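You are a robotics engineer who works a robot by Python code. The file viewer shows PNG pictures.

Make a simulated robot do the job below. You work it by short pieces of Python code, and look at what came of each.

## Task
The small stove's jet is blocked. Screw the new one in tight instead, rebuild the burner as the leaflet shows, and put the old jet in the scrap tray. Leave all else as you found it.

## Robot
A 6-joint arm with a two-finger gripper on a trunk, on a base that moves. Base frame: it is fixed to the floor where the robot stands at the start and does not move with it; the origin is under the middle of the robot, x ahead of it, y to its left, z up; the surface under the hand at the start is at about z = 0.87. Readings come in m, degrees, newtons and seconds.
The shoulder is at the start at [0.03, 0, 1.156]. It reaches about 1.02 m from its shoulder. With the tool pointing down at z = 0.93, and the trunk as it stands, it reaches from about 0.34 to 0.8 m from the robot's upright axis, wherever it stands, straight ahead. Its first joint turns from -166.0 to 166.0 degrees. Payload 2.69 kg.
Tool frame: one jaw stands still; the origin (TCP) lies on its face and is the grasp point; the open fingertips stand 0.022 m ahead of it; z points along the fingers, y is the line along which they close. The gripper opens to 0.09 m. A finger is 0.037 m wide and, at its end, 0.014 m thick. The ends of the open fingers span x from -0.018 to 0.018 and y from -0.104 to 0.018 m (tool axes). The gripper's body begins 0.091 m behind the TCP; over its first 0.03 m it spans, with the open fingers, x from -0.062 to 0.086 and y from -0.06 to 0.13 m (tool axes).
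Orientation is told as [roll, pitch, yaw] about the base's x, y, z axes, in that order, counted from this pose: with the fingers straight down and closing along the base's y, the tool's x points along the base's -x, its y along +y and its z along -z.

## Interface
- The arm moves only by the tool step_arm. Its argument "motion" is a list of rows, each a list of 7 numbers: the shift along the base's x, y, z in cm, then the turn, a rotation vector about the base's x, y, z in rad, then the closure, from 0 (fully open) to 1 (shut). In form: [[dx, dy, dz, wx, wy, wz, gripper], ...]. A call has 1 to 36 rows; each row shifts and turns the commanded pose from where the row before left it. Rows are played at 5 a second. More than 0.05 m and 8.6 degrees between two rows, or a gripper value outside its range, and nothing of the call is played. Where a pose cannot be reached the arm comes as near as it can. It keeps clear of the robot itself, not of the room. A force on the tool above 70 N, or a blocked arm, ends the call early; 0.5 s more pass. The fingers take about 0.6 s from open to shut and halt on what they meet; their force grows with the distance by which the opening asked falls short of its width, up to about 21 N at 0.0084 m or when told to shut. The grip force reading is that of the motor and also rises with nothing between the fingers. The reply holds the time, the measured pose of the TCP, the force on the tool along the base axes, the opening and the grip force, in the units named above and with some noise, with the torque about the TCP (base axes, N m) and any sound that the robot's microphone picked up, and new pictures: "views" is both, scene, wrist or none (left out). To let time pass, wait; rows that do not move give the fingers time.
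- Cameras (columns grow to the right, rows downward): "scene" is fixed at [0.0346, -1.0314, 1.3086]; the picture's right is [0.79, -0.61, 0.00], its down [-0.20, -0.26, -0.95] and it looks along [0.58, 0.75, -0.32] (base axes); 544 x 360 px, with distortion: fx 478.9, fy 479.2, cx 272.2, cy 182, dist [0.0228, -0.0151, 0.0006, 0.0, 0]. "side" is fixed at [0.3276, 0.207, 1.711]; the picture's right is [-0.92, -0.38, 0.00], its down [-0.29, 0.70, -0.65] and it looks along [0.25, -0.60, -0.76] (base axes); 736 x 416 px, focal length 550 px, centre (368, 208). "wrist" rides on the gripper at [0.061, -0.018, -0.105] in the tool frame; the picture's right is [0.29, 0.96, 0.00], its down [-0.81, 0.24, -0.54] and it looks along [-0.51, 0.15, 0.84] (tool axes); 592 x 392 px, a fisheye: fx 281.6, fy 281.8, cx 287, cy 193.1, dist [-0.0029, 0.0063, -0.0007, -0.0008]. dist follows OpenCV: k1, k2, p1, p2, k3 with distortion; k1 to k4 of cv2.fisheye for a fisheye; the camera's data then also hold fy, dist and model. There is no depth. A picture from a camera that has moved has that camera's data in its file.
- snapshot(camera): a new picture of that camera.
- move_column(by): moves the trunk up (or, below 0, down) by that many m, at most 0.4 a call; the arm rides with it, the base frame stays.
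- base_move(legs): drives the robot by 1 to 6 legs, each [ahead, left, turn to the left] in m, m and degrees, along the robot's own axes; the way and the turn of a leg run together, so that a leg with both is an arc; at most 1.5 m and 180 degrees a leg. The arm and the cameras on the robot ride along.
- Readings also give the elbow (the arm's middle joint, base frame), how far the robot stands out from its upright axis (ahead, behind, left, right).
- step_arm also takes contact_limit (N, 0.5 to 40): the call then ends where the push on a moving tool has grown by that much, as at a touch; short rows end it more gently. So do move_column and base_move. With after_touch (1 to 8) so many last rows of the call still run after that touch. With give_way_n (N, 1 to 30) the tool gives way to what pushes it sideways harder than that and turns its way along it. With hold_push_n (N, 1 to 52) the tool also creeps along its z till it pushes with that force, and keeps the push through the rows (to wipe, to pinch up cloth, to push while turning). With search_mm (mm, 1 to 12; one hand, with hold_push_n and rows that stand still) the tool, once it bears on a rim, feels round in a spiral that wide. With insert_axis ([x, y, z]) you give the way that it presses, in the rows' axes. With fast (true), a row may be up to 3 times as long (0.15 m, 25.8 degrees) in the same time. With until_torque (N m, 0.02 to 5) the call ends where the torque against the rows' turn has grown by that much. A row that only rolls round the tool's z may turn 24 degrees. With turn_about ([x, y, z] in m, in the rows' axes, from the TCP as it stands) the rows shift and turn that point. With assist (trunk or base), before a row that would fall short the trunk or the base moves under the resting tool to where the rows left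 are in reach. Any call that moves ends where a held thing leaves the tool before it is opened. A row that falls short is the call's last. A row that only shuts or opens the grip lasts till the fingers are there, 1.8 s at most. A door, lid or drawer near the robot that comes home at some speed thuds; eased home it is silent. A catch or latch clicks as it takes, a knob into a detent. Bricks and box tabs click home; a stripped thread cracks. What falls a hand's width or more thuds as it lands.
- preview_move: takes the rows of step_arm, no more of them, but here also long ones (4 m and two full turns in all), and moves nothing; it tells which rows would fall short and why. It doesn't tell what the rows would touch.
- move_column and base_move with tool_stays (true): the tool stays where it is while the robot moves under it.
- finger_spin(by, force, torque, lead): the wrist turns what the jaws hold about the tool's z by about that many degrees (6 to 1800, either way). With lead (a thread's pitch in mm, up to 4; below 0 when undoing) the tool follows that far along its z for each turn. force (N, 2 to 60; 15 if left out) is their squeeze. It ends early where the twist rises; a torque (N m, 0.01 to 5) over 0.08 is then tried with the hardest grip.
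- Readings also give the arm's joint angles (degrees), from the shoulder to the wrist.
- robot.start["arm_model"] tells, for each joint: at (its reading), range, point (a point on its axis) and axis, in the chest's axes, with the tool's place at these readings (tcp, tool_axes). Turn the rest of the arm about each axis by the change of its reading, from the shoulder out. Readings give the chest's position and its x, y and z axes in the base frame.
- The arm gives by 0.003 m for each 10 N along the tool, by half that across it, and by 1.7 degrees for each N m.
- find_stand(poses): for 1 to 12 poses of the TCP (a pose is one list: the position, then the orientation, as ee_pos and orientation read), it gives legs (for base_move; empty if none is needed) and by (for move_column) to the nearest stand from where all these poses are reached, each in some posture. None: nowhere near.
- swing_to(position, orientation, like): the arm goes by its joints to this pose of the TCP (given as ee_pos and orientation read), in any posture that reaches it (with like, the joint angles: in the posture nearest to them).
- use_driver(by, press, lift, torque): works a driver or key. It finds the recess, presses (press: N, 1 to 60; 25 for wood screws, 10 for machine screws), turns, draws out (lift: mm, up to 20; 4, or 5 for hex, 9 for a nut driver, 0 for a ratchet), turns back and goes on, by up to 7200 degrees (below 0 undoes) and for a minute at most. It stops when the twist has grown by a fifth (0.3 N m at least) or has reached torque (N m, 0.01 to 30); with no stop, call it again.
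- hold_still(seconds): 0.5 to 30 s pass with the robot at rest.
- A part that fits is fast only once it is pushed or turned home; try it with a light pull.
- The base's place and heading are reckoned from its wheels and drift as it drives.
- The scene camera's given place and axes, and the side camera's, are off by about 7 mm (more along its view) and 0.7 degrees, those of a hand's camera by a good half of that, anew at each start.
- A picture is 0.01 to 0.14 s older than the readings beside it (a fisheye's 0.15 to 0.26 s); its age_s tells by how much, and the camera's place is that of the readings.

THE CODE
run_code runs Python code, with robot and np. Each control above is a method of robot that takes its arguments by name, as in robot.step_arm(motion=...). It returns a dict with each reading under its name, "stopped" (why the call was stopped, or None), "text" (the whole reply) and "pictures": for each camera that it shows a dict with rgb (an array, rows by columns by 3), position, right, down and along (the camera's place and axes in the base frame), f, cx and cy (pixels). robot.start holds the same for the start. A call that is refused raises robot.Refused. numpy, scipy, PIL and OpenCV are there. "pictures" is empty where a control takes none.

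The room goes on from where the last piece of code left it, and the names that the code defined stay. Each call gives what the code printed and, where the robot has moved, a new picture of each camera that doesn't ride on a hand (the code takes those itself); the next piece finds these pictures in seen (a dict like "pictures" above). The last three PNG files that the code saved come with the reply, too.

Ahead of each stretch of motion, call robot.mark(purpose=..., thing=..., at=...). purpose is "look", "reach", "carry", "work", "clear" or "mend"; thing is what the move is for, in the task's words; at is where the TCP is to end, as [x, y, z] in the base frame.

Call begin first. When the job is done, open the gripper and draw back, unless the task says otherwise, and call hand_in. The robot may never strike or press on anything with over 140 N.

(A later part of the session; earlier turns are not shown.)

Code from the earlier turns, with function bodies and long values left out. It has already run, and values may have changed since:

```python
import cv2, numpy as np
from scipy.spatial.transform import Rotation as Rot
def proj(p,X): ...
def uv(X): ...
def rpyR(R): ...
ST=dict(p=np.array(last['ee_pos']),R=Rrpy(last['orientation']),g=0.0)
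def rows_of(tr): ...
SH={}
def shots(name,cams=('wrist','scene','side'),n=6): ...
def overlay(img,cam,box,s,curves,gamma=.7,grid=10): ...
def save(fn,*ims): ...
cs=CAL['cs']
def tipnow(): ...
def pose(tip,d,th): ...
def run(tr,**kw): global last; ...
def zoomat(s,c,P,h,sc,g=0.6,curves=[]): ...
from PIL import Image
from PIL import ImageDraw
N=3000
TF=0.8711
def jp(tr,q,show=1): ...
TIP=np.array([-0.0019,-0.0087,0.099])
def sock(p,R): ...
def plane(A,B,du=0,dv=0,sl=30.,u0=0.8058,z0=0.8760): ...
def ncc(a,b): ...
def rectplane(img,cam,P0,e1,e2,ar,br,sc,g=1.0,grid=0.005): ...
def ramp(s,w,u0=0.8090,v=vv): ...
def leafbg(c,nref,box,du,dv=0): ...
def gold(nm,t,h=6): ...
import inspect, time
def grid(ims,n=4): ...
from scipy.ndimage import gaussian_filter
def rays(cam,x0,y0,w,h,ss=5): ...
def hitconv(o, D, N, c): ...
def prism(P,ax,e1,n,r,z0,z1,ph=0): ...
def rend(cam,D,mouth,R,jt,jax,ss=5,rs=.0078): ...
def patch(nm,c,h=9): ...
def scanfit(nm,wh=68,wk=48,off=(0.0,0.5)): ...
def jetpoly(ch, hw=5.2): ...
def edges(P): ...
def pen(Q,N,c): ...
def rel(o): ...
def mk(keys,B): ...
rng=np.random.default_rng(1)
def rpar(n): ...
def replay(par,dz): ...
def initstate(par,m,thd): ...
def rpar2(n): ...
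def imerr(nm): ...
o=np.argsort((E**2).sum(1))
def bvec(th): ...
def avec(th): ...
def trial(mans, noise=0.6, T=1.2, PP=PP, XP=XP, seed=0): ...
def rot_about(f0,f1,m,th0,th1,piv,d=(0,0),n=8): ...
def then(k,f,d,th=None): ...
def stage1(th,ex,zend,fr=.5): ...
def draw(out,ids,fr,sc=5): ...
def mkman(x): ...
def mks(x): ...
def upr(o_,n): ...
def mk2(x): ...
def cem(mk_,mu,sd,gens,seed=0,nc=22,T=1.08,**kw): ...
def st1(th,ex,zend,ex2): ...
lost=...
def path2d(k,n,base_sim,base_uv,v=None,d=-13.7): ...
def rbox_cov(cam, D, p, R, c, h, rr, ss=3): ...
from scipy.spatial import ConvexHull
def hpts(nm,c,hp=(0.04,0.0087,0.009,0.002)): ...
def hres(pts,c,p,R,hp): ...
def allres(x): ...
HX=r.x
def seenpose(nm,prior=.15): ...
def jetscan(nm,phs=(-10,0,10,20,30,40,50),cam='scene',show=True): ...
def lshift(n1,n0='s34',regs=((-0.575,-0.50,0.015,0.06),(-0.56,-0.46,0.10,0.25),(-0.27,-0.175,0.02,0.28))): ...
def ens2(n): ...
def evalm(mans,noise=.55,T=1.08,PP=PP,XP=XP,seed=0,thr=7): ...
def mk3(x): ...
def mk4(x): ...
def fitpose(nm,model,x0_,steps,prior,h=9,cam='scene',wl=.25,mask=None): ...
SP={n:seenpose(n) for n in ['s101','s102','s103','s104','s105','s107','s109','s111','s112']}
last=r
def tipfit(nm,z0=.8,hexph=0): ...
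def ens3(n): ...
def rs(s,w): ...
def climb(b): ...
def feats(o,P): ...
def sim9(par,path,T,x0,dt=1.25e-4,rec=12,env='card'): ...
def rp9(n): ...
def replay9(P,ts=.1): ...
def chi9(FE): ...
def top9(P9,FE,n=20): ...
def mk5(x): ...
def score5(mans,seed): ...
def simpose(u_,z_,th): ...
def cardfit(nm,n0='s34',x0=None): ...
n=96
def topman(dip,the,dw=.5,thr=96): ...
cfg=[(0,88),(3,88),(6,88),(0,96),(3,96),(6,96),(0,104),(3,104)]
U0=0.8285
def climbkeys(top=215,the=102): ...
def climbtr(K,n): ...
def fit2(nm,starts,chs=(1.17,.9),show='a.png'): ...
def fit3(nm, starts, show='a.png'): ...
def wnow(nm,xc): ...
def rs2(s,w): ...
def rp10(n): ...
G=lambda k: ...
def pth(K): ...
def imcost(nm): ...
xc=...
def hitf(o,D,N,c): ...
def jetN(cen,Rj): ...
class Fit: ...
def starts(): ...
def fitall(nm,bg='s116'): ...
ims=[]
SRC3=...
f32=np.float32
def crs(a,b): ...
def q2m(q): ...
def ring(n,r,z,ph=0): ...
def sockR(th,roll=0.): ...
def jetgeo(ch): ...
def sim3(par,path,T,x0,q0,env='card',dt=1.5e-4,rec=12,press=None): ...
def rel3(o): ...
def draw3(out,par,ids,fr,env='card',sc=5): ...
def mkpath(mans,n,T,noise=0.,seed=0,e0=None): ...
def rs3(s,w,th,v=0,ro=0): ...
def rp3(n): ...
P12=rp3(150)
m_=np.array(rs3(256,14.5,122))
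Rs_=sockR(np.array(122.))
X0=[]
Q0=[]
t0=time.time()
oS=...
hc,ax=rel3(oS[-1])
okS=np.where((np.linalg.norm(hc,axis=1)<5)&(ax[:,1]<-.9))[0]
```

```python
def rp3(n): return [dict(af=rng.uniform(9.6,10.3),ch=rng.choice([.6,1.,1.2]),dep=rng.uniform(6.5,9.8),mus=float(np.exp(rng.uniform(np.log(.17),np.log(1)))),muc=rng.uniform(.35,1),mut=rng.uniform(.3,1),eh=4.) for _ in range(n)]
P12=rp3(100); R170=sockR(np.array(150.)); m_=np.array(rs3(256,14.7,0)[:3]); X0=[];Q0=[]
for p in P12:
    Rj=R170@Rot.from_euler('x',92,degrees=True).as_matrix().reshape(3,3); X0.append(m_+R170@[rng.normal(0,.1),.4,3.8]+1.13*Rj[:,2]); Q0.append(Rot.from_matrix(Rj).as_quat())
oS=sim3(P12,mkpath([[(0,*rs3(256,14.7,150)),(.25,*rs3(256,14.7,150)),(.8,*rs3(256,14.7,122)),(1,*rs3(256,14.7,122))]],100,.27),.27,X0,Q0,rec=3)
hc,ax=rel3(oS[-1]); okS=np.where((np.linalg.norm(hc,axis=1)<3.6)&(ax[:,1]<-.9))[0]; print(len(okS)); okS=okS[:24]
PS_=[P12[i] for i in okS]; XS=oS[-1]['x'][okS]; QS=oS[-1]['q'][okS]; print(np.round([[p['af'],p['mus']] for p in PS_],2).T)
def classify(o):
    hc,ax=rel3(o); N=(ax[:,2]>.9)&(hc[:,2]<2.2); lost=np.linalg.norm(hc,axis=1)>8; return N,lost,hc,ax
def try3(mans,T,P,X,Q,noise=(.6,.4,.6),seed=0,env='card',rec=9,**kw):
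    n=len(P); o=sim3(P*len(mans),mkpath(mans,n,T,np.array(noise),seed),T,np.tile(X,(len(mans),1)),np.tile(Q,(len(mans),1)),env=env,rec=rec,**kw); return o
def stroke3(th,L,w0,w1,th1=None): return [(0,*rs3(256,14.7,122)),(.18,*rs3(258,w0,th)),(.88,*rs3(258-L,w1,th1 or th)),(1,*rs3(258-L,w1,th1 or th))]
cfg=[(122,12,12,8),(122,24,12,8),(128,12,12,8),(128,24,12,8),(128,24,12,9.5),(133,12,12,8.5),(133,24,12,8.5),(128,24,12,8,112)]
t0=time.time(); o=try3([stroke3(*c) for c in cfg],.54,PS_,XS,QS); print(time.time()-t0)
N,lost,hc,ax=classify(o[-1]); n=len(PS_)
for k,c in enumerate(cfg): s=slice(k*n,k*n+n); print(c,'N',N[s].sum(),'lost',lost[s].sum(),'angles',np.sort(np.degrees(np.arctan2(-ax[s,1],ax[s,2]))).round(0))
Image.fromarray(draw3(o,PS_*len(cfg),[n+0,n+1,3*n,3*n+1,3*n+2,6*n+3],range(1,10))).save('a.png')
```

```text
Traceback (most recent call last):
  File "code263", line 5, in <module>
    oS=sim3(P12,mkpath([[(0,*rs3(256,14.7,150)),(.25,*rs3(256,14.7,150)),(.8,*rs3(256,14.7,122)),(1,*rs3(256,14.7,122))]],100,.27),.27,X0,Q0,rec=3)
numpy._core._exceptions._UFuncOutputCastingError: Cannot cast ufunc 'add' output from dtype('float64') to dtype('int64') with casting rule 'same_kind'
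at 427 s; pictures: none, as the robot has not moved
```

```python
SRC3=SRC3.replace("np.stack([np.bincount(b,A_[:,i]*wt,B) for i in range(3)],1)","np.stack([np.bincount(b,A_[:,i]*wt,B) for i in range(3)],1).astype(float)"); exec(SRC3)
oS=sim3(P12,mkpath([[(0,*rs3(256,14.7,150)),(.25,*rs3(256,14.7,150)),(.8,*rs3(256,14.7,122)),(1,*rs3(256,14.7,122))]],100,.27),.27,X0,Q0,rec=3)
hc,ax=rel3(oS[-1]); okS=np.where((np.linalg.norm(hc,axis=1)<3.6)&(ax[:,1]<-.9))[0]; print(len(okS)); okS=okS[:24]
PS_=[P12[i] for i in okS]; XS=oS[-1]['x'][okS]; QS=oS[-1]['q'][okS]; print(np.round([[p['af'],p['mus']] for p in PS_],2).T)
def classify(o):
    hc,ax=rel3(o); N=(ax[:,2]>.9)&(hc[:,2]<2.2); lost=np.linalg.norm(hc,axis=1)>8; return N,lost,hc,ax
def try3(mans,T,P,X,Q,noise=(.6,.4,.6),seed=0,env='card',rec=9,**kw):
    n=len(P); o=sim3(P*len(mans),mkpath(mans,n,T,np.array(noise),seed),T,np.tile(X,(len(mans),1)),np.tile(Q,(len(mans),1)),env=env,rec=rec,**kw); return o
def stroke3(th,L,w0,w1,th1=None): return [(0,*rs3(256,14.7,122)),(.18,*rs3(258,w0,th)),(.88,*rs3(258-L,w1,th1 or th)),(1,*rs3(258-L,w1,th1 or th))]
cfg=[(122,12,12,8),(122,24,12,8),(128,12,12,8),(128,24,12,8),(128,24,12,9.5),(133,12,12,8.5),(133,24,12,8.5),(128,24,12,8,112)]
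t0=time.time(); o=try3([stroke3(*c) for c in cfg],.54,PS_,XS,QS); print(time.time()-t0)
N,lost,hc,ax=classify(o[-1]); n=len(PS_)
for k,c in enumerate(cfg): s=slice(k*n,k*n+n); print(c,'N',N[s].sum(),'lost',lost[s].sum(),'angles',np.sort(np.degrees(np.arctan2(-ax[s,1],ax[s,2]))).round(0))
Image.fromarray(draw3(o,PS_*len(cfg),[n+0,n+1,3*n,3*n+1,3*n+2,6*n+3],range(1,10))).save('a.png')
```

```text
0
[]
Traceback (most recent call last):
  File "code264", line 11, in <module>
    t0=time.time(); o=try3([stroke3(*c) for c in cfg],.54,PS_,XS,QS); print(time.time()-t0)
                      ~~~~^^^^^^^^^^^^^^^^^^^^^^^^^^^^^^^^^^^^^^^^^^
  File "code264", line 8, in try3
    n=len(P); o=sim3(P*len(mans),mkpath(mans,n,T,np.array(noise),seed),T,np.tile(X,(len(mans),1)),np.tile(Q,(len(mans),1)),env=env,rec=rec,**kw); return o
                ~~~~^^^^^^^^^^^^^^^^^^^^^^^^^^^^^^^^^^^^^^^^^^^^^^^^^^^^^^^^^^^^^^^^^^^^^^^^^^^^^^^^^^^^^^^^^^^^^^^^^^^^^^^^^^^^^^^^^^^^^^^^^^^^
ValueError: axes don't match array
at 427 s; pictures: none, as the robot has not moved
```

```python
for f in oS: hc,ax=rel3(f); print(f['t'],np.median(hc,0).round(1),np.median(ax,0).round(2),(np.linalg.norm(hc,axis=1)<4).sum())
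Image.fromarray(draw3(oS,P12,range(4),range(4))).save('a.png')
```

```text
0.0 [-0.   0.4  3.8] [-0.   -1.   -0.03] 100
0.08984999999999999 [0.  0.5 3.1] [-0.   -1.    0.06] 100
0.17984999999999998 [0.  0.4 3.2] [-0.   -1.    0.05] 100
0.26985 [ 0.  -5.8  6.1] [-0.   -0.66 -0.75] 0
at 427 s; pictures: a.png
```

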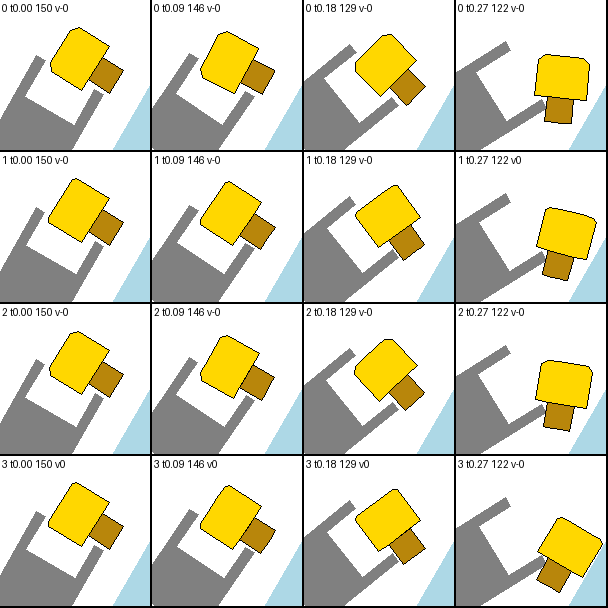

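```python
P12=rp3(120); R122=sockR(np.array(122.)); X0=[];Q0=[]
for p in P12:
    out_=3.05+(10.05-p['af'])*1.15+(1-p['ch'])*.7; Rj=R122@Rot.from_euler('x',90+np.degrees((max(out_,2.8)-2.72)/7.8),degrees=True).as_matrix().reshape(3,3); X0.append(m_+R122@[rng.normal(0,.03),.25,max(out_,2.8)+.03]+1.13*Rj[:,2]); Q0.append(Rot.from_matrix(Rj).as_quat())
oS=sim3(P12,mkpath([[(0,*rs3(256,14.7,122)),(1,*rs3(256,14.7,122))]],120,.18),.18,X0,Q0,rec=3)
hc,ax=rel3(oS[-1]); okS=np.where((np.linalg.norm(hc,axis=1)<3.6)&(ax[:,1]<-.9)&(hc[:,1]>-.3))[0]; print(len(okS)); okS=okS[:24]
PS_=[P12[i] for i in okS]; XS=oS[-1]['x'][okS]; QS=oS[-1]['q'][okS]; print(np.round([[p['af'],p['mus']] for p in PS_],2).T)
def stroke3(th,L,w0,w1,th1=None): return [(0,*rs3(256,14.7,122)),(.03,*rs3(256,14.7,122)),(.22,*rs3(256,w0,th)),(.9,*rs3(256-L,w1,th1 or th)),(1,*rs3(256-L,w1,th1 or th))]
t0=time.time(); o=try3([stroke3(*c) for c in cfg],.81,PS_,XS,QS); print(time.time()-t0)
N,lost,hc,ax=classify(o[-1]); n=len(PS_)
for k,c in enumerate(cfg): s=slice(k*n,k*n+n); print(c,'N',N[s].sum(),'lost',lost[s].sum(),'angles',np.sort(np.degrees(np.arctan2(-ax[s,1],ax[s,2]))).round(0))
Image.fromarray(draw3(o,PS_*len(cfg),[n+0,n+1,3*n,3*n+1,3*n+2,6*n+3],range(1,10))).save('a.png')
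```

```text
0
[]
Traceback (most recent call last):
  File "code266", line 8, in <module>
    t0=time.time(); o=try3([stroke3(*c) for c in cfg],.81,PS_,XS,QS); print(time.time()-t0)
                      ~~~~^^^^^^^^^^^^^^^^^^^^^^^^^^^^^^^^^^^^^^^^^^
  File "code264", line 8, in try3
    n=len(P); o=sim3(P*len(mans),mkpath(mans,n,T,np.array(noise),seed),T,np.tile(X,(len(mans),1)),np.tile(Q,(len(mans),1)),env=env,rec=rec,**kw); return o
                ~~~~^^^^^^^^^^^^^^^^^^^^^^^^^^^^^^^^^^^^^^^^^^^^^^^^^^^^^^^^^^^^^^^^^^^^^^^^^^^^^^^^^^^^^^^^^^^^^^^^^^^^^^^^^^^^^^^^^^^^^^^^^^^^
ValueError: axes don't match array
at 427 s; pictures: none, as the robot has not moved
```

```python
for f in oS: hc,ax=rel3(f); print(f['t'],np.median(hc,0).round(1),np.median(ax,0).round(2),(np.linalg.norm(hc,axis=1)<4).sum())
print(np.linalg.det(R122),R122.round(2),Rot.from_quat(Q0[0]).as_matrix().round(2))
Image.fromarray(draw3(oS,P12,range(3),range(4))).save('a.png')
```

```text
0.0 [-0.   0.3  3.3] [ 0.   -1.   -0.07] 120
0.059849999999999993 [ 0.  -1.8  6.2] [-0.   -0.94 -0.31] 0
0.11984999999999998 [-0.  -5.9  5.9] [ 0.   -0.64 -0.66] 10
0.17984999999999998 [-0.  -7.6  5.8] [ 0.   -0.47 -0.82] 7
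1.0 [[ 0.   -0.53  0.85]
 [ 1.    0.    0.  ]
 [ 0.    0.85  0.53]] [[ 0.    0.9   0.43]
 [ 1.    0.    0.  ]
 [ 0.    0.43 -0.9 ]]
at 427 s; pictures: a.png
```

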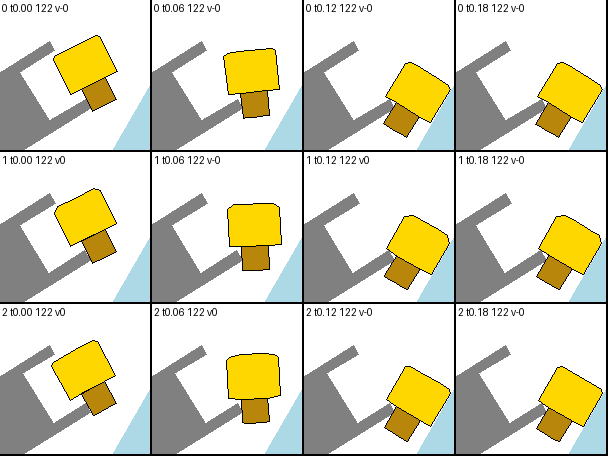

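```python
def rp3(n): return [dict(af=rng.uniform(9.6,10.35),ch=rng.choice([.6,1.,1.2]),dep=rng.uniform(6.5,9.8),mus=rng.uniform(.25,1),muc=rng.uniform(.35,1),mut=rng.uniform(.3,1),eh=4.) for _ in range(n)]
P12=rp3(120); R170=sockR(np.array(140.)); X0=[];Q0=[]
for p in P12:
    Rj=R170@Rot.from_euler('x',90+9,degrees=True).as_matrix().reshape(3,3); X0.append(m_+R170@[rng.normal(0,.05),.4,4.25]+1.13*Rj[:,2]); Q0.append(Rot.from_matrix(Rj).as_quat())
oS=sim3(P12,mkpath([[(0,*rs3(256,14.7,140)),(.15,*rs3(256,14.7,140)),(.45,*rs3(256,14.7,127)),(.75,*rs3(256,14.7,122)),(1,*rs3(256,14.7,122))]],120,.54),.54,X0,Q0,rec=6)
for f in oS: hc,ax=rel3(f); print(round(f['t'],2),np.median(hc,0).round(1),np.median(ax,0).round(2),(np.linalg.norm(hc,axis=1)<4).sum())
okS=np.where((np.linalg.norm(hc,axis=1)<3.8)&(ax[:,1]<-.9)&(hc[:,1]>-.3))[0]; print(len(okS)); okS=okS[np.argsort(hc[okS,2])][:24]
PS_=[P12[i] for i in okS]; XS=oS[-1]['x'][okS]; QS=oS[-1]['q'][okS]; print(np.round([[p['af'],p['mus'],p['ch']] for p in PS_],2).T,hc[okS,2].round(1))
if len(okS):
    t0=time.time(); o=try3([stroke3(*c) for c in cfg],.81,PS_,XS,QS); print(time.time()-t0)
    N,lost,hc,ax=classify(o[-1]); n=len(PS_)
    for k,c in enumerate(cfg): s=slice(k*n,k*n+n); print(c,'N',N[s].sum(),'lost',lost[s].sum(),'angles',np.sort(np.degrees(np.arctan2(-ax[s,1],ax[s,2]))).round(0))
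    Image.fromarray(draw3(o,PS_*len(cfg),[n+0,n+1,3*n,3*n+1,3*n+2,6*n+3],range(1,10))).save('a.png')
```

```text
0.0 [0.  0.4 4.2] [ 0.   -0.99 -0.16] 0
0.09 [0.  0.4 3.2] [-0.   -1.   -0.01] 120
0.18 [0.  0.4 3.2] [-0.   -1.   -0.03] 120
0.27 [ 0.  -0.4  3.9] [-0.   -0.99 -0.17] 66
0.36 [-0.  -5.2  5.8] [-0.   -0.71 -0.7 ] 42
0.45 [ 0.  -7.6  5.8] [ 0.   -0.47 -0.88] 19
0.54 [ 0.  -7.6  5.9] [ 0.   -0.46 -0.89] 14
12
[[10.24 10.16 10.29 10.07  9.99  9.96 10.14  9.9   9.9   9.77  9.61 10.25]
 [ 0.66  0.95  0.8   0.78  0.77  0.98  0.94  0.82  0.97  0.92  0.9   0.99]
 [ 0.6   0.6   0.6   0.6   0.6   0.6   0.6   0.6   0.6   0.6   0.6   0.6 ]] [3.3 3.4 3.4 3.4 3.5 3.5 3.6 3.6 3.6 3.6 3.7 3.7]
19.69157099723816
(122, 12, 12, 8) N 0 lost 0 angles [57. 58. 58. 59. 59. 59. 60. 60. 60. 61. 61. 62.]
(122, 24, 12, 8) N 0 lost 0 angles [-28. -27. -26. -16. -14. -12.  -1.   0.   2.   2.  13.  31.]
(128, 12, 12, 8) N 0 lost 0 angles [54. 57. 58. 59. 60. 61. 61. 62. 62. 63. 63. 64.]
(128, 24, 12, 8) N 7 lost 0 angles [-4. -0. -0. -0.  0.  4.  4.  4.  4. 12. 17. 39.]
(128, 24, 12, 9.5) N 1 lost 0 angles [ 3. 10. 12. 14. 21. 40. 44. 45. 52. 60. 68. 72.]
(133, 12, 12, 8.5) N 0 lost 0 angles [56. 57. 58. 61. 63. 64. 64. 66. 67. 69. 69. 71.]
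(133, 24, 12, 8.5) N 7 lost 0 angles [-10.  -5.  -2.  -1.  -0.   0.   0.  25.  27.  33.  51.  53.]
(128, 24, 12, 8, 112) N 0 lost 0 angles [-38. -37. -36. -27. -18. -14. -14.  -9.  -5.  -4.  -1.   4.]
at 427 s; pictures: a.png
```

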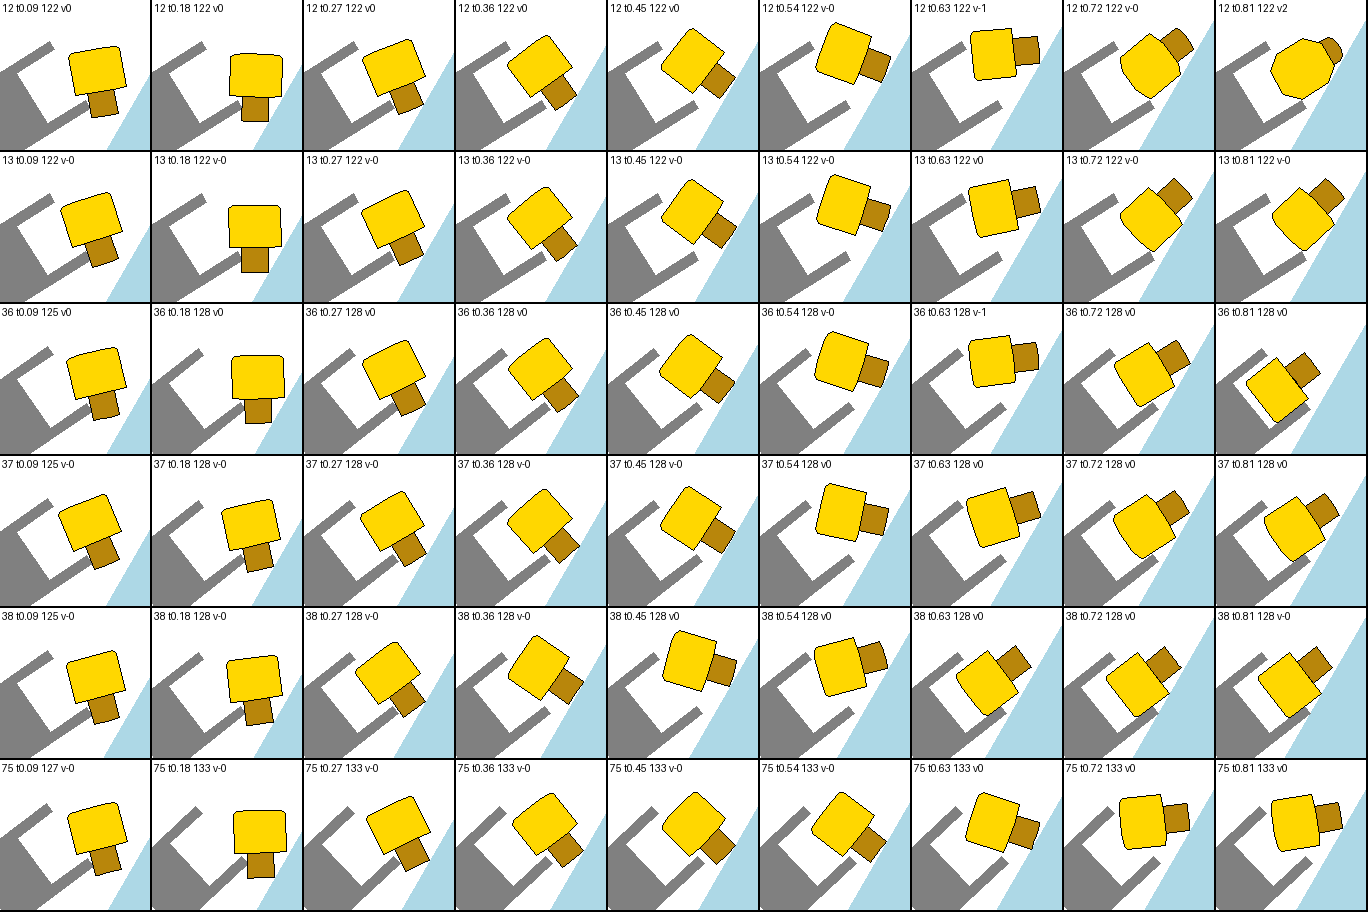

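```python
P13=[dict(af=rng.uniform(9.6,10.3),ch=rng.choice([.6,1.]),dep=rng.uniform(6.5,9.8),mus=rng.uniform(.35,1),muc=rng.uniform(.45,1),mut=.7,eh=4.) for _ in range(48)]
m_=np.array(rs3(256,12.2,0)[:3]); R170=sockR(np.array(136.)); X0=[];Q0=[]
for p in P13:
    Rj=R170@(Rot.from_euler('y',rng.normal(0,2),degrees=True)*Rot.from_euler('xz',[96,rng.normal(-6,4)],degrees=True)).as_matrix().reshape(3,3); X0.append(m_+R170@[rng.normal(0,.1),.4,4.1]+1.13*Rj[:,2]); Q0.append(Rot.from_matrix(Rj).as_quat())
oS=sim3(P13,mkpath([[(0,*rs3(256,12.2,136)),(.4,*rs3(256,12.2,136)),(.9,*rs3(256,12.2,130)),(1,*rs3(256,12.2,130))]],48,.18),.18,X0,Q0,rec=3)
hc,ax=rel3(oS[-1]); okS=np.where((np.linalg.norm(hc,axis=1)<5)&(ax[:,1]<-.9))[0]; print(len(okS),np.median(hc,0).round(1),np.median(ax,0).round(2))
PS_=[P13[i] for i in okS]; XS=oS[-1]['x'][okS]; QS=oS[-1]['q'][okS]
def mk6(x):
    L=x[0]; th=min(x[6],131); th2=min(x[7],131)
    return [(0,*rs3(256,12.2,130)),(.06,*rs3(255.5,x[1],th)),(.26,*rs3(256-L*.33,x[2],th)),(.46,*rs3(256-L*.67,x[3],(th+th2)/2)),(.64,*rs3(256-L,x[4],th2)),(.72,*rs3(256-L-x[8],x[5],th2)),(.9,*rs3(256-L-x[8],12,152)),(1,*rs3(256-L-x[8],13,155))]
def sc6(o,n):
    hc,ax=rel3(o[-1]); N=(ax[:,2]>.93)&(hc[:,2]<1.2); al=(ax[:,2]>.85)&(np.linalg.norm(hc,axis=1)<5); lost=np.linalg.norm(hc,axis=1)>8; return N.reshape(-1,n).mean(1),al.reshape(-1,n).mean(1),lost.reshape(-1,n).mean(1)
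mu=np.array([23,11.3,10.4,9.4,8.3,8.3,129,129,0.]); sd=np.array([4,.6,.8,.9,1,1,3,4,2.5]); t0=time.time()
for gen in range(6):
    Xs=mu+sd*rng.normal(size=(13,len(mu))); Xs[0]=mu; sel=rng.choice(len(PS_),18,replace=False)
    o=try3([mk6(x) for x in Xs],.9,[PS_[i] for i in sel],XS[sel],QS[sel],noise=(.7,.4,.6),seed=gen,rec=9); N,al,lost=sc6(o,18); sc=N+al-3*lost; o5=np.argsort(-sc)[:4]
    mu=.3*mu+.7*Xs[o5].mean(0); sd=.65*sd+.4*Xs[o5].std(0); print(gen,'mean N %.2f al %.2f lost %.2f | best %.2f %.2f %.2f'%(N[0],al[0],lost[0],N[o5[0]],al[o5[0]],lost[o5[0]]),mu.round(1),round(time.time()-t0))
mu6=mu
Image.fromarray(draw3(o,[PS_[i] for i in sel]*13,range(7),range(1,10))).save('a.png')
```

```text
41 [-0.1 -0.5  4.1] [-0.06 -0.98 -0.19]
0 mean N 0.33 al 0.22 lost 0.00 | best 0.56 0.39 0.00 [ 23.5  11.   10.5   9.2   8.4   8.2 129.1 128.6   0.1] 46
1 mean N 0.22 al 0.22 lost 0.00 | best 0.72 0.61 0.00 [ 24.6  10.8  10.3   9.2   8.2   8.3 129.  128.3   0.8] 101
2 mean N 0.28 al 0.17 lost 0.00 | best 0.39 0.39 0.00 [ 22.4  10.7  10.1   9.1   7.9   8.3 128.9 130.1  -0. ] 152
3 mean N 0.50 al 0.44 lost 0.00 | best 0.56 0.56 0.06 [ 22.5  10.7   9.7   8.9   8.    8.4 130.  131.1   0.4] 206
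4 mean N 0.44 al 0.44 lost 0.06 | best 0.61 0.61 0.00 [ 23.3  10.8   9.6   9.    8.2   8.1 129.1 131.7   0.2] 261
5 mean N 0.56 al 0.50 lost 0.00 | best 0.78 0.56 0.00 [ 22.2  10.8   9.3   9.2   8.3   8.3 130.9 132.3   1.5] 316
at 427 s; pictures: a.png
```

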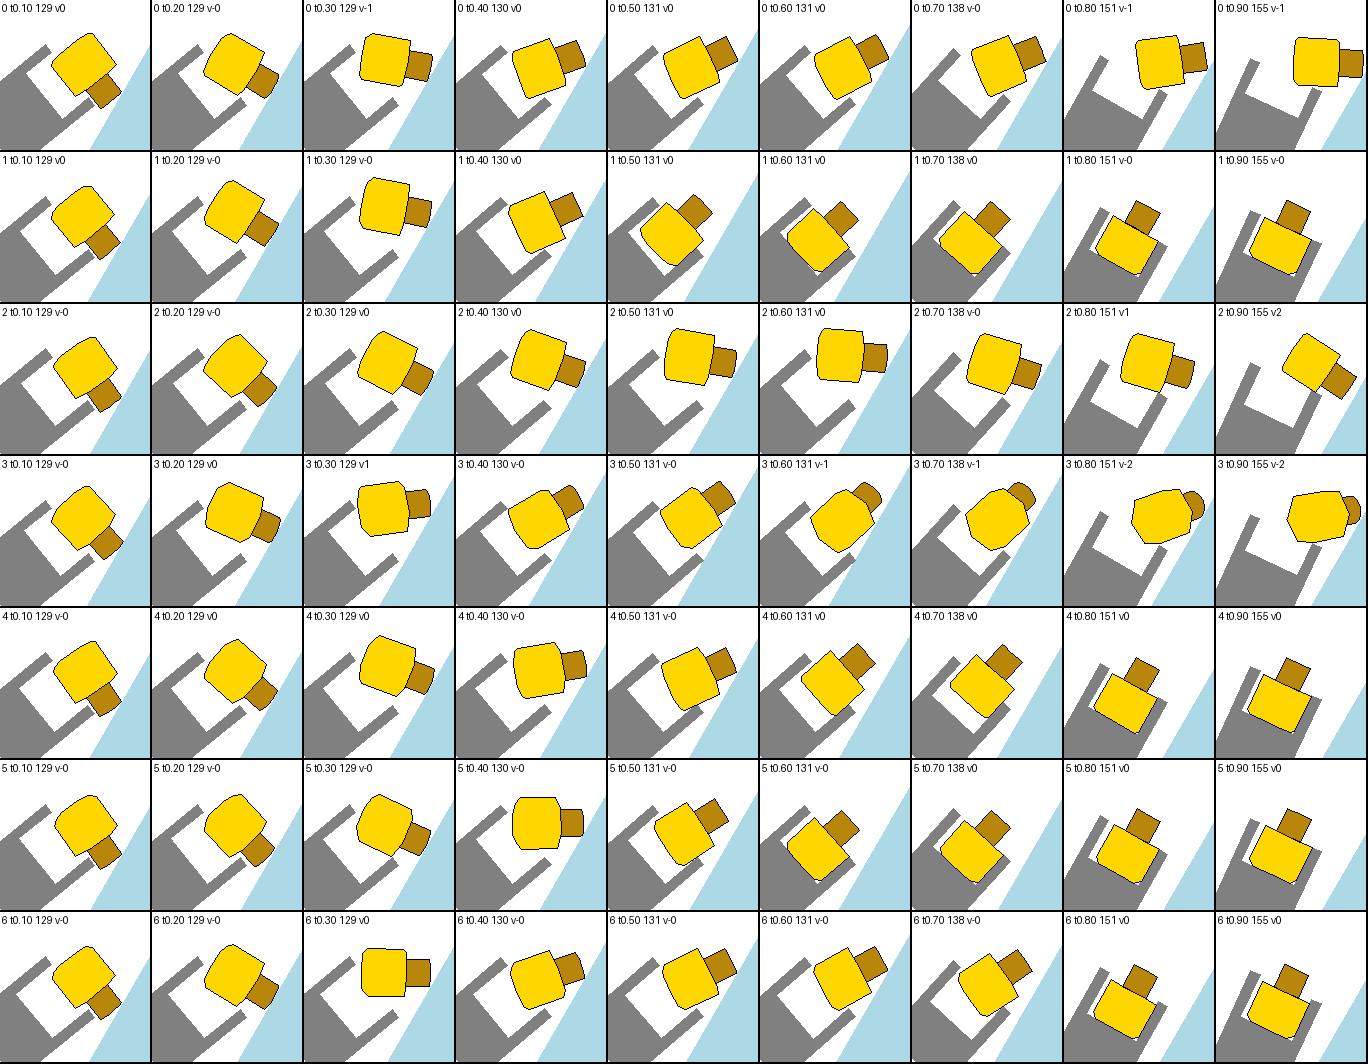

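```python
def swnow():
    t=uv(tipnow()); return (.5*(t[0]-U0)+.866*(t[2]-TF-.0046))*1000,(-.866*(t[0]-U0)+.5*(t[2]-TF-.0046))*1000,rpyR(ST['R'])[0],t[1]
def ease(n): return (1-np.cos(np.linspace(0,np.pi,n+1)[1:]))/2
def swtr(segs):
    cur=np.array(swnow()); out=[]
    for n,*k in segs:
        k=np.array(list(k)+[cur[3]]*(4-len(k)),float)
        for x in ease(n): q=cur+(k-cur)*x; out.append(pose(ramp(q[0],q[1],U0,q[3]),-13.7,q[2]))
        cur=k
    return out
def look(nm,fit=True):
    global xc
    d=shots(nm,n=20); p,R=seenpose(nm,.25); SP[nm]=(p,R); t=p+R@TIP; pc=p+HX[-3:]/1000-R[:,2]*.0025
    q=min(proj(cs['scene'],t)[0][0],531); save('b.png',overlay(SH[nm]['scene']['rgb'],cs['scene'],(int(q)-12,int(proj(cs['scene'],t)[0][1])-12,int(q)+12,int(proj(cs['scene'],t)[0][1])+12),29,sock(pc,R),1),zoomat(nm,'side',t,12,29,1,sock(pc,R)))
    if fit: res,I=fitall(nm); Image.fromarray(I).save('a.png'); return res
print(swnow())
tr=swtr([(13,279,9.4,129,-0.496),(11,266,7.3,129)])
print(robot.preview_move(motion=rows_of(tr))['text'][:200]); Q=jp(tr,np.array(last['joint angles'])[[0,1,3,4,5,6]],6)
robot.mark(purpose='mend',thing='new jet',at=[float(a) for a in tr[-1][0]])
r=run(tr,contact_limit=6); RES=look('s122')
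```

```text
(np.float64(256.24385343705757), np.float64(12.299093616068902), np.float64(122.0), np.float64(-0.499))
every row is in reach
0 [ 44.  79.  60. 155.  86. -71.] e0.0 tip uv [ 0.9462 -0.499   1.104 ] tilt 122.1 d -13.7
6 [ 43.  83.  53. 157.  86. -70.] e0.0 tip uv [ 0.9538 -0.4973  1.114 ] tilt 125.9 d -13.7
12 [ 42.  86.  46. 158.  86. -69.] e0.0 tip uv [ 0.9599 -0.496   1.122 ] tilt 129.0 d -13.7
18 [ 42.  87.  46. 158.  86. -69.] e0.0 tip uv [ 0.9572 -0.496   1.115 ] tilt 129.0 d -13.7
t 431.9 pos [0.7297, -0.6848, 1.0576] ori [129.4, 0.0, -103.8] F [-0.6, 0.6, -0.5] T [-0.01, -0.01, 0.01] gap 0.0171 gf 20.8 J [42.1, 86.2, 0.0, 47.9, 158.2, 87.5, -69.9] stop None
   > joints allow a turn about the tool's z of: [240.0, -100.0]
   > the wrist leant on something, up to 21 N
   cmd [ 0.7309 -0.6867  1.0542] [ 129.     0.  -103.7] err mm [-1.213   1.9466  3.4355]
s122 n [14, 17] seen-cmd uvz [1.2 1.1 6.7] rms 0.42
s122 655 S az270 el90 r0 head [0.1 2.4 2.6] shank [ 0.05 -0.95  0.31] sock [ 1.2  1.3 -2. ]
s122 679 S az270 el55 r30 head [-0.5  3.1  1.9] shank [ 0.04 -0.97  0.25] sock [ 1.5  1.  -1.8]
s122 683 R30 head [0.3 2.  2.2] shank [-0.58 -0.34 -0.74] sock [ 1.4  1.1 -1.7]
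s122 732 S az30 el90 r0 head [-0.1  3.4  1.8] shank [0.96 0.19 0.21] sock [ 1.3  0.5 -1.2]
s122 809 N0 head [1.2 1.9 1.5] shank [-0.21  0.07  0.97] sock [ 1.2  1.3 -1.8]
s122 683 R30 head [0.3 2.  2.2] shank [-0.58 -0.34 -0.74] sock [ 1.4  1.1 -1.7]
at 432 s; pictures: scene, side, b.png, a.png
```

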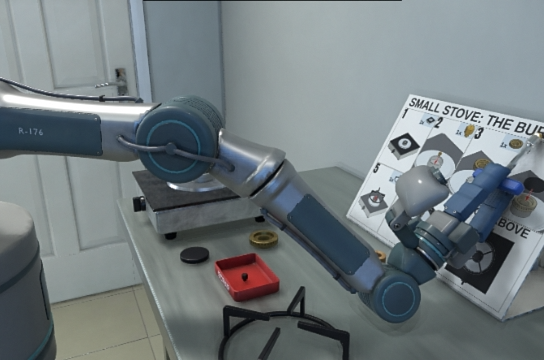

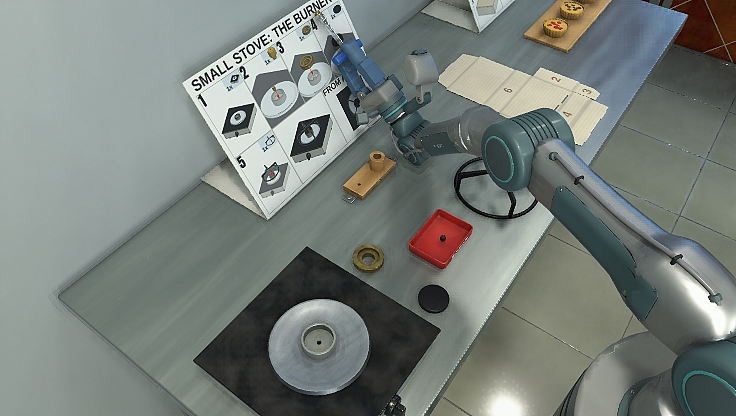

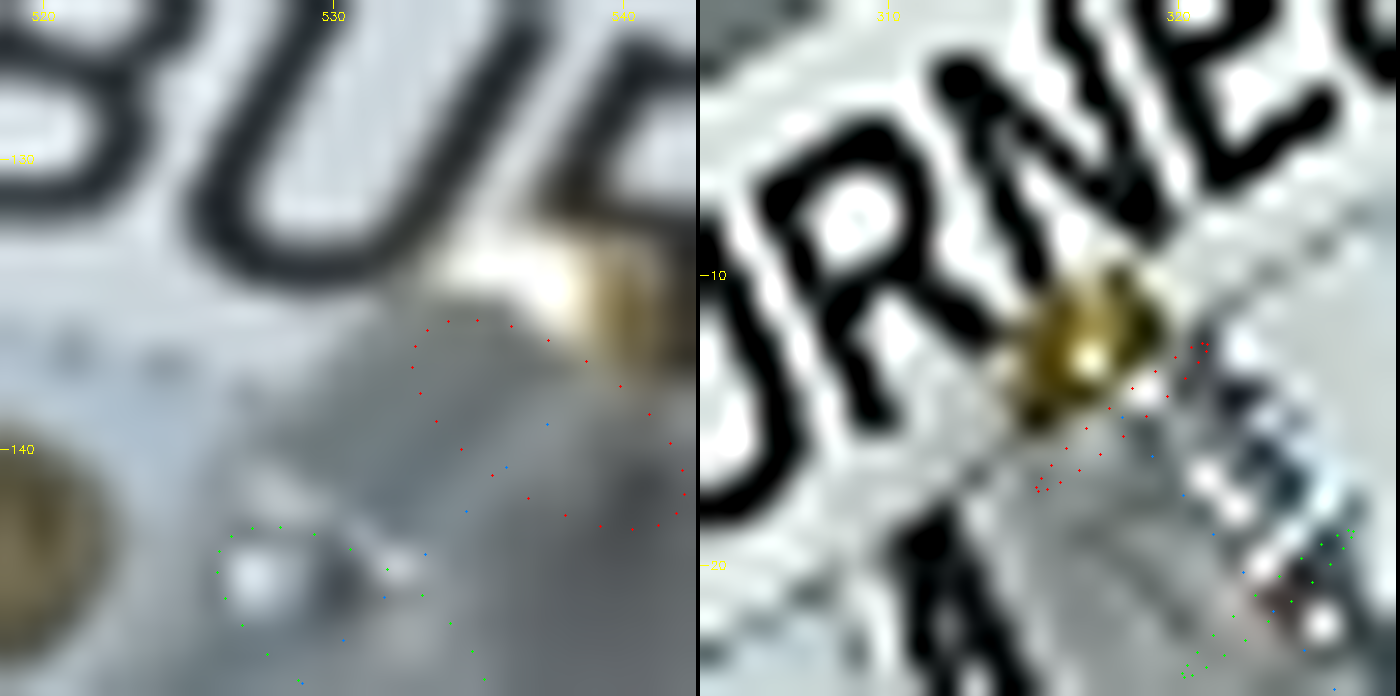

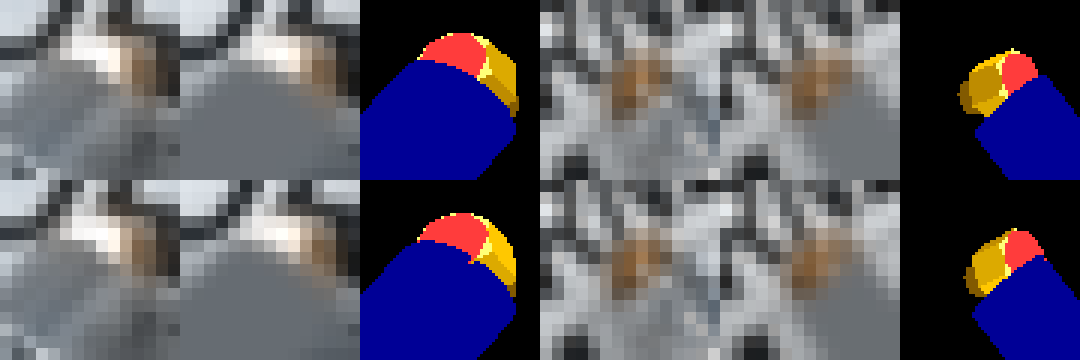

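```python
import inspect
print(last['text'][:1500])
sc=robot.snapshot(camera='scene'); sd=robot.snapshot(camera='side'); wr=robot.snapshot(camera='wrist')
from PIL import Image
Image.fromarray(sc['pictures']['scene']['rgb']).resize((1088,720),Image.LANCZOS).save('a.png')
Image.fromarray(sd['pictures']['side']['rgb']).resize((1472,832),Image.LANCZOS).save('b.png')
Image.fromarray(wr['pictures']['wrist']['rgb']).resize((1184,784),Image.LANCZOS).save('c.png')
print(wr['text'][:1200])
```

```text
t: 431.9
ee_pos: [0.7297, -0.6848, 1.0576]
orientation: [129.4, 0.0, -103.8]
wrist_force: [-0.6, 0.6, -0.5]
wrist_torque: [-0.01, -0.01, 0.01]
finger_gap: 0.0171
finger_force: 20.8
joint angles: [42.1, 86.2, 0.0, 47.9, 158.2, 87.5, -69.9]
elbow: [0.3311, -0.4376, 1.1445]
joints allow a turn about the tool's z of: [240.0, -100.0]
the wrist leant on something, up to 21 N
trunk travel left (down, up): [-0.225, 0.315]
robot x, y, heading: [-0.0011, -0.1665, -0.3]
stands out: [0.768, 0.27, 0.27, 0.557]
chest position: [0.0024, -0.1666, 1.1569]
chest axes: [[1.0, -0.0053, -0.0027], [0.0053, 1.0, 0.0019], [0.0027, -0.002, 1.0]]
taken
at 432 s; pictures: a.png, b.png, c.png
```

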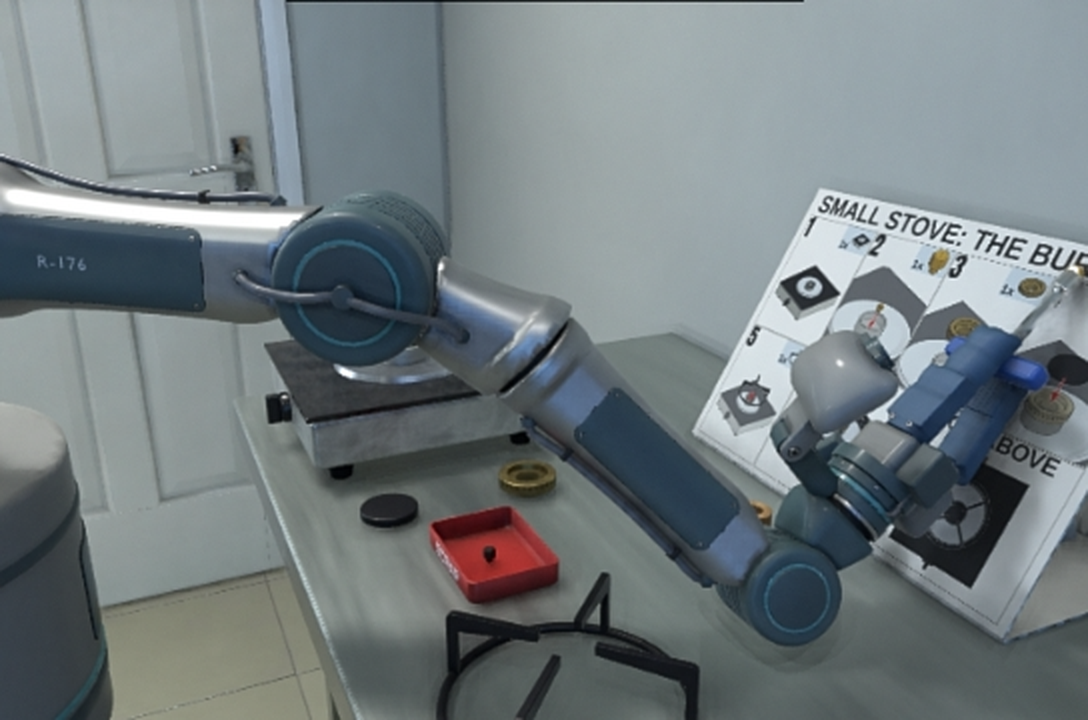

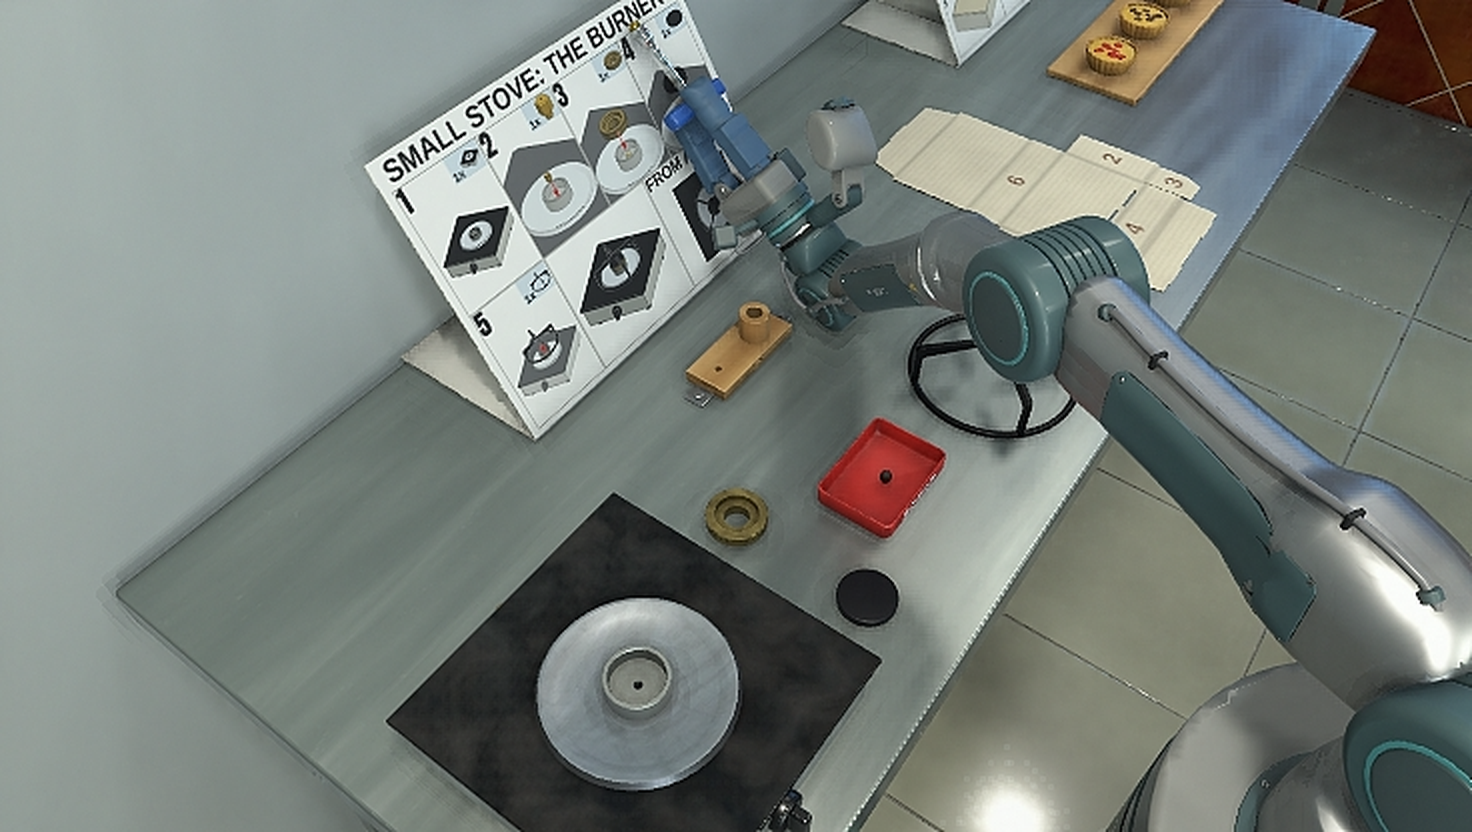

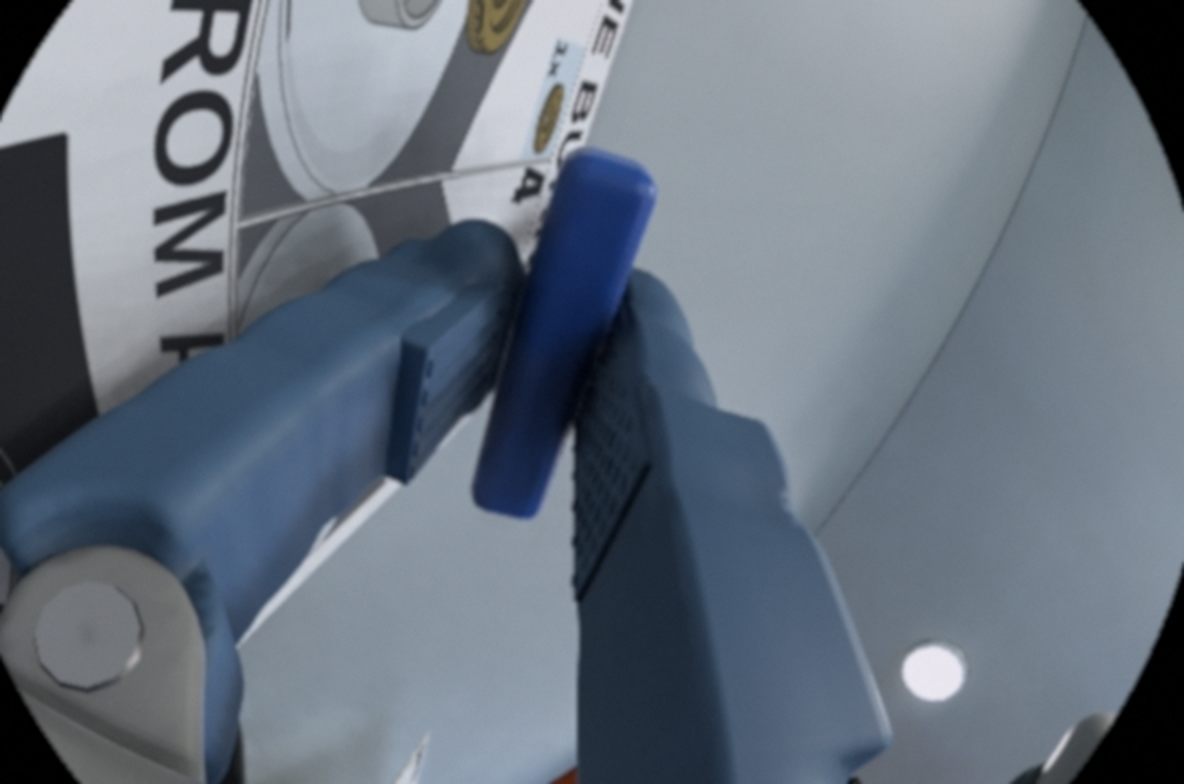

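```python
print(list(SH.keys()))
k0=list(SH.keys())[5]
print(type(SH[k0]), SH[k0].keys() if hasattr(SH[k0],'keys') else None)
for c in SH[k0]:
    v=SH[k0][c]
    print(c, type(v), list(v.keys()) if hasattr(v,'keys') else np.shape(v))
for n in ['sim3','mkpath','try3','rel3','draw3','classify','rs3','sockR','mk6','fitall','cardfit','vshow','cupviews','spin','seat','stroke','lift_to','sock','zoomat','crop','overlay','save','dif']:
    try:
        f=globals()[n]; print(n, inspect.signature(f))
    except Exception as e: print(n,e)
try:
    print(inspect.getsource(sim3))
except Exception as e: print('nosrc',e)
import importlib
for m in ['mujoco','numba','pybullet','torch','jax','cffi','ctypes','Cython']:
    try: importlib.import_module(m); print(m,'yes')
    except Exception as e: print(m,'no')
```

```text
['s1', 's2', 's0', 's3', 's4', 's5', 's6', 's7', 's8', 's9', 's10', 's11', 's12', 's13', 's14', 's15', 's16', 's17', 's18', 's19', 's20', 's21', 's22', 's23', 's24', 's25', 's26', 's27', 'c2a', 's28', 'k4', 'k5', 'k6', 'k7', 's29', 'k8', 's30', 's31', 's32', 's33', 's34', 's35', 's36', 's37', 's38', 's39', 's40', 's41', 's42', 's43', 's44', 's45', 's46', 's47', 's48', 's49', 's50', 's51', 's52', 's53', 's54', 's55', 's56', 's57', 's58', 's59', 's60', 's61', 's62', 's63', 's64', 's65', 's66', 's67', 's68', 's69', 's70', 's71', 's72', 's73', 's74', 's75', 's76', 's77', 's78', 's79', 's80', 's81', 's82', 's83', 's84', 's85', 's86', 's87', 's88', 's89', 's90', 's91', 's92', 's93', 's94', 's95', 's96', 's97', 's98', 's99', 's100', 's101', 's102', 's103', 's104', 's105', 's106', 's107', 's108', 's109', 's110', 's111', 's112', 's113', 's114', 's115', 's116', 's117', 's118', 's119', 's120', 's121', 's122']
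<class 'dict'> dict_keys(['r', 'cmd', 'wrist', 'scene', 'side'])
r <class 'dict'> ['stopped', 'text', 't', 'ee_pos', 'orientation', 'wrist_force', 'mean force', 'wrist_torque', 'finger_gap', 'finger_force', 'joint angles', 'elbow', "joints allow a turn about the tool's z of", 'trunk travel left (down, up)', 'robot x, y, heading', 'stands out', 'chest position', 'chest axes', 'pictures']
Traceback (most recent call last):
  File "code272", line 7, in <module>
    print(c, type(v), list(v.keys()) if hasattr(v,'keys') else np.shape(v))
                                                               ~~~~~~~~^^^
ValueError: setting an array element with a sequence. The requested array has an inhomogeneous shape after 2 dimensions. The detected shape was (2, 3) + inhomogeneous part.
at 432 s; pictures: none, as the robot has not moved
```

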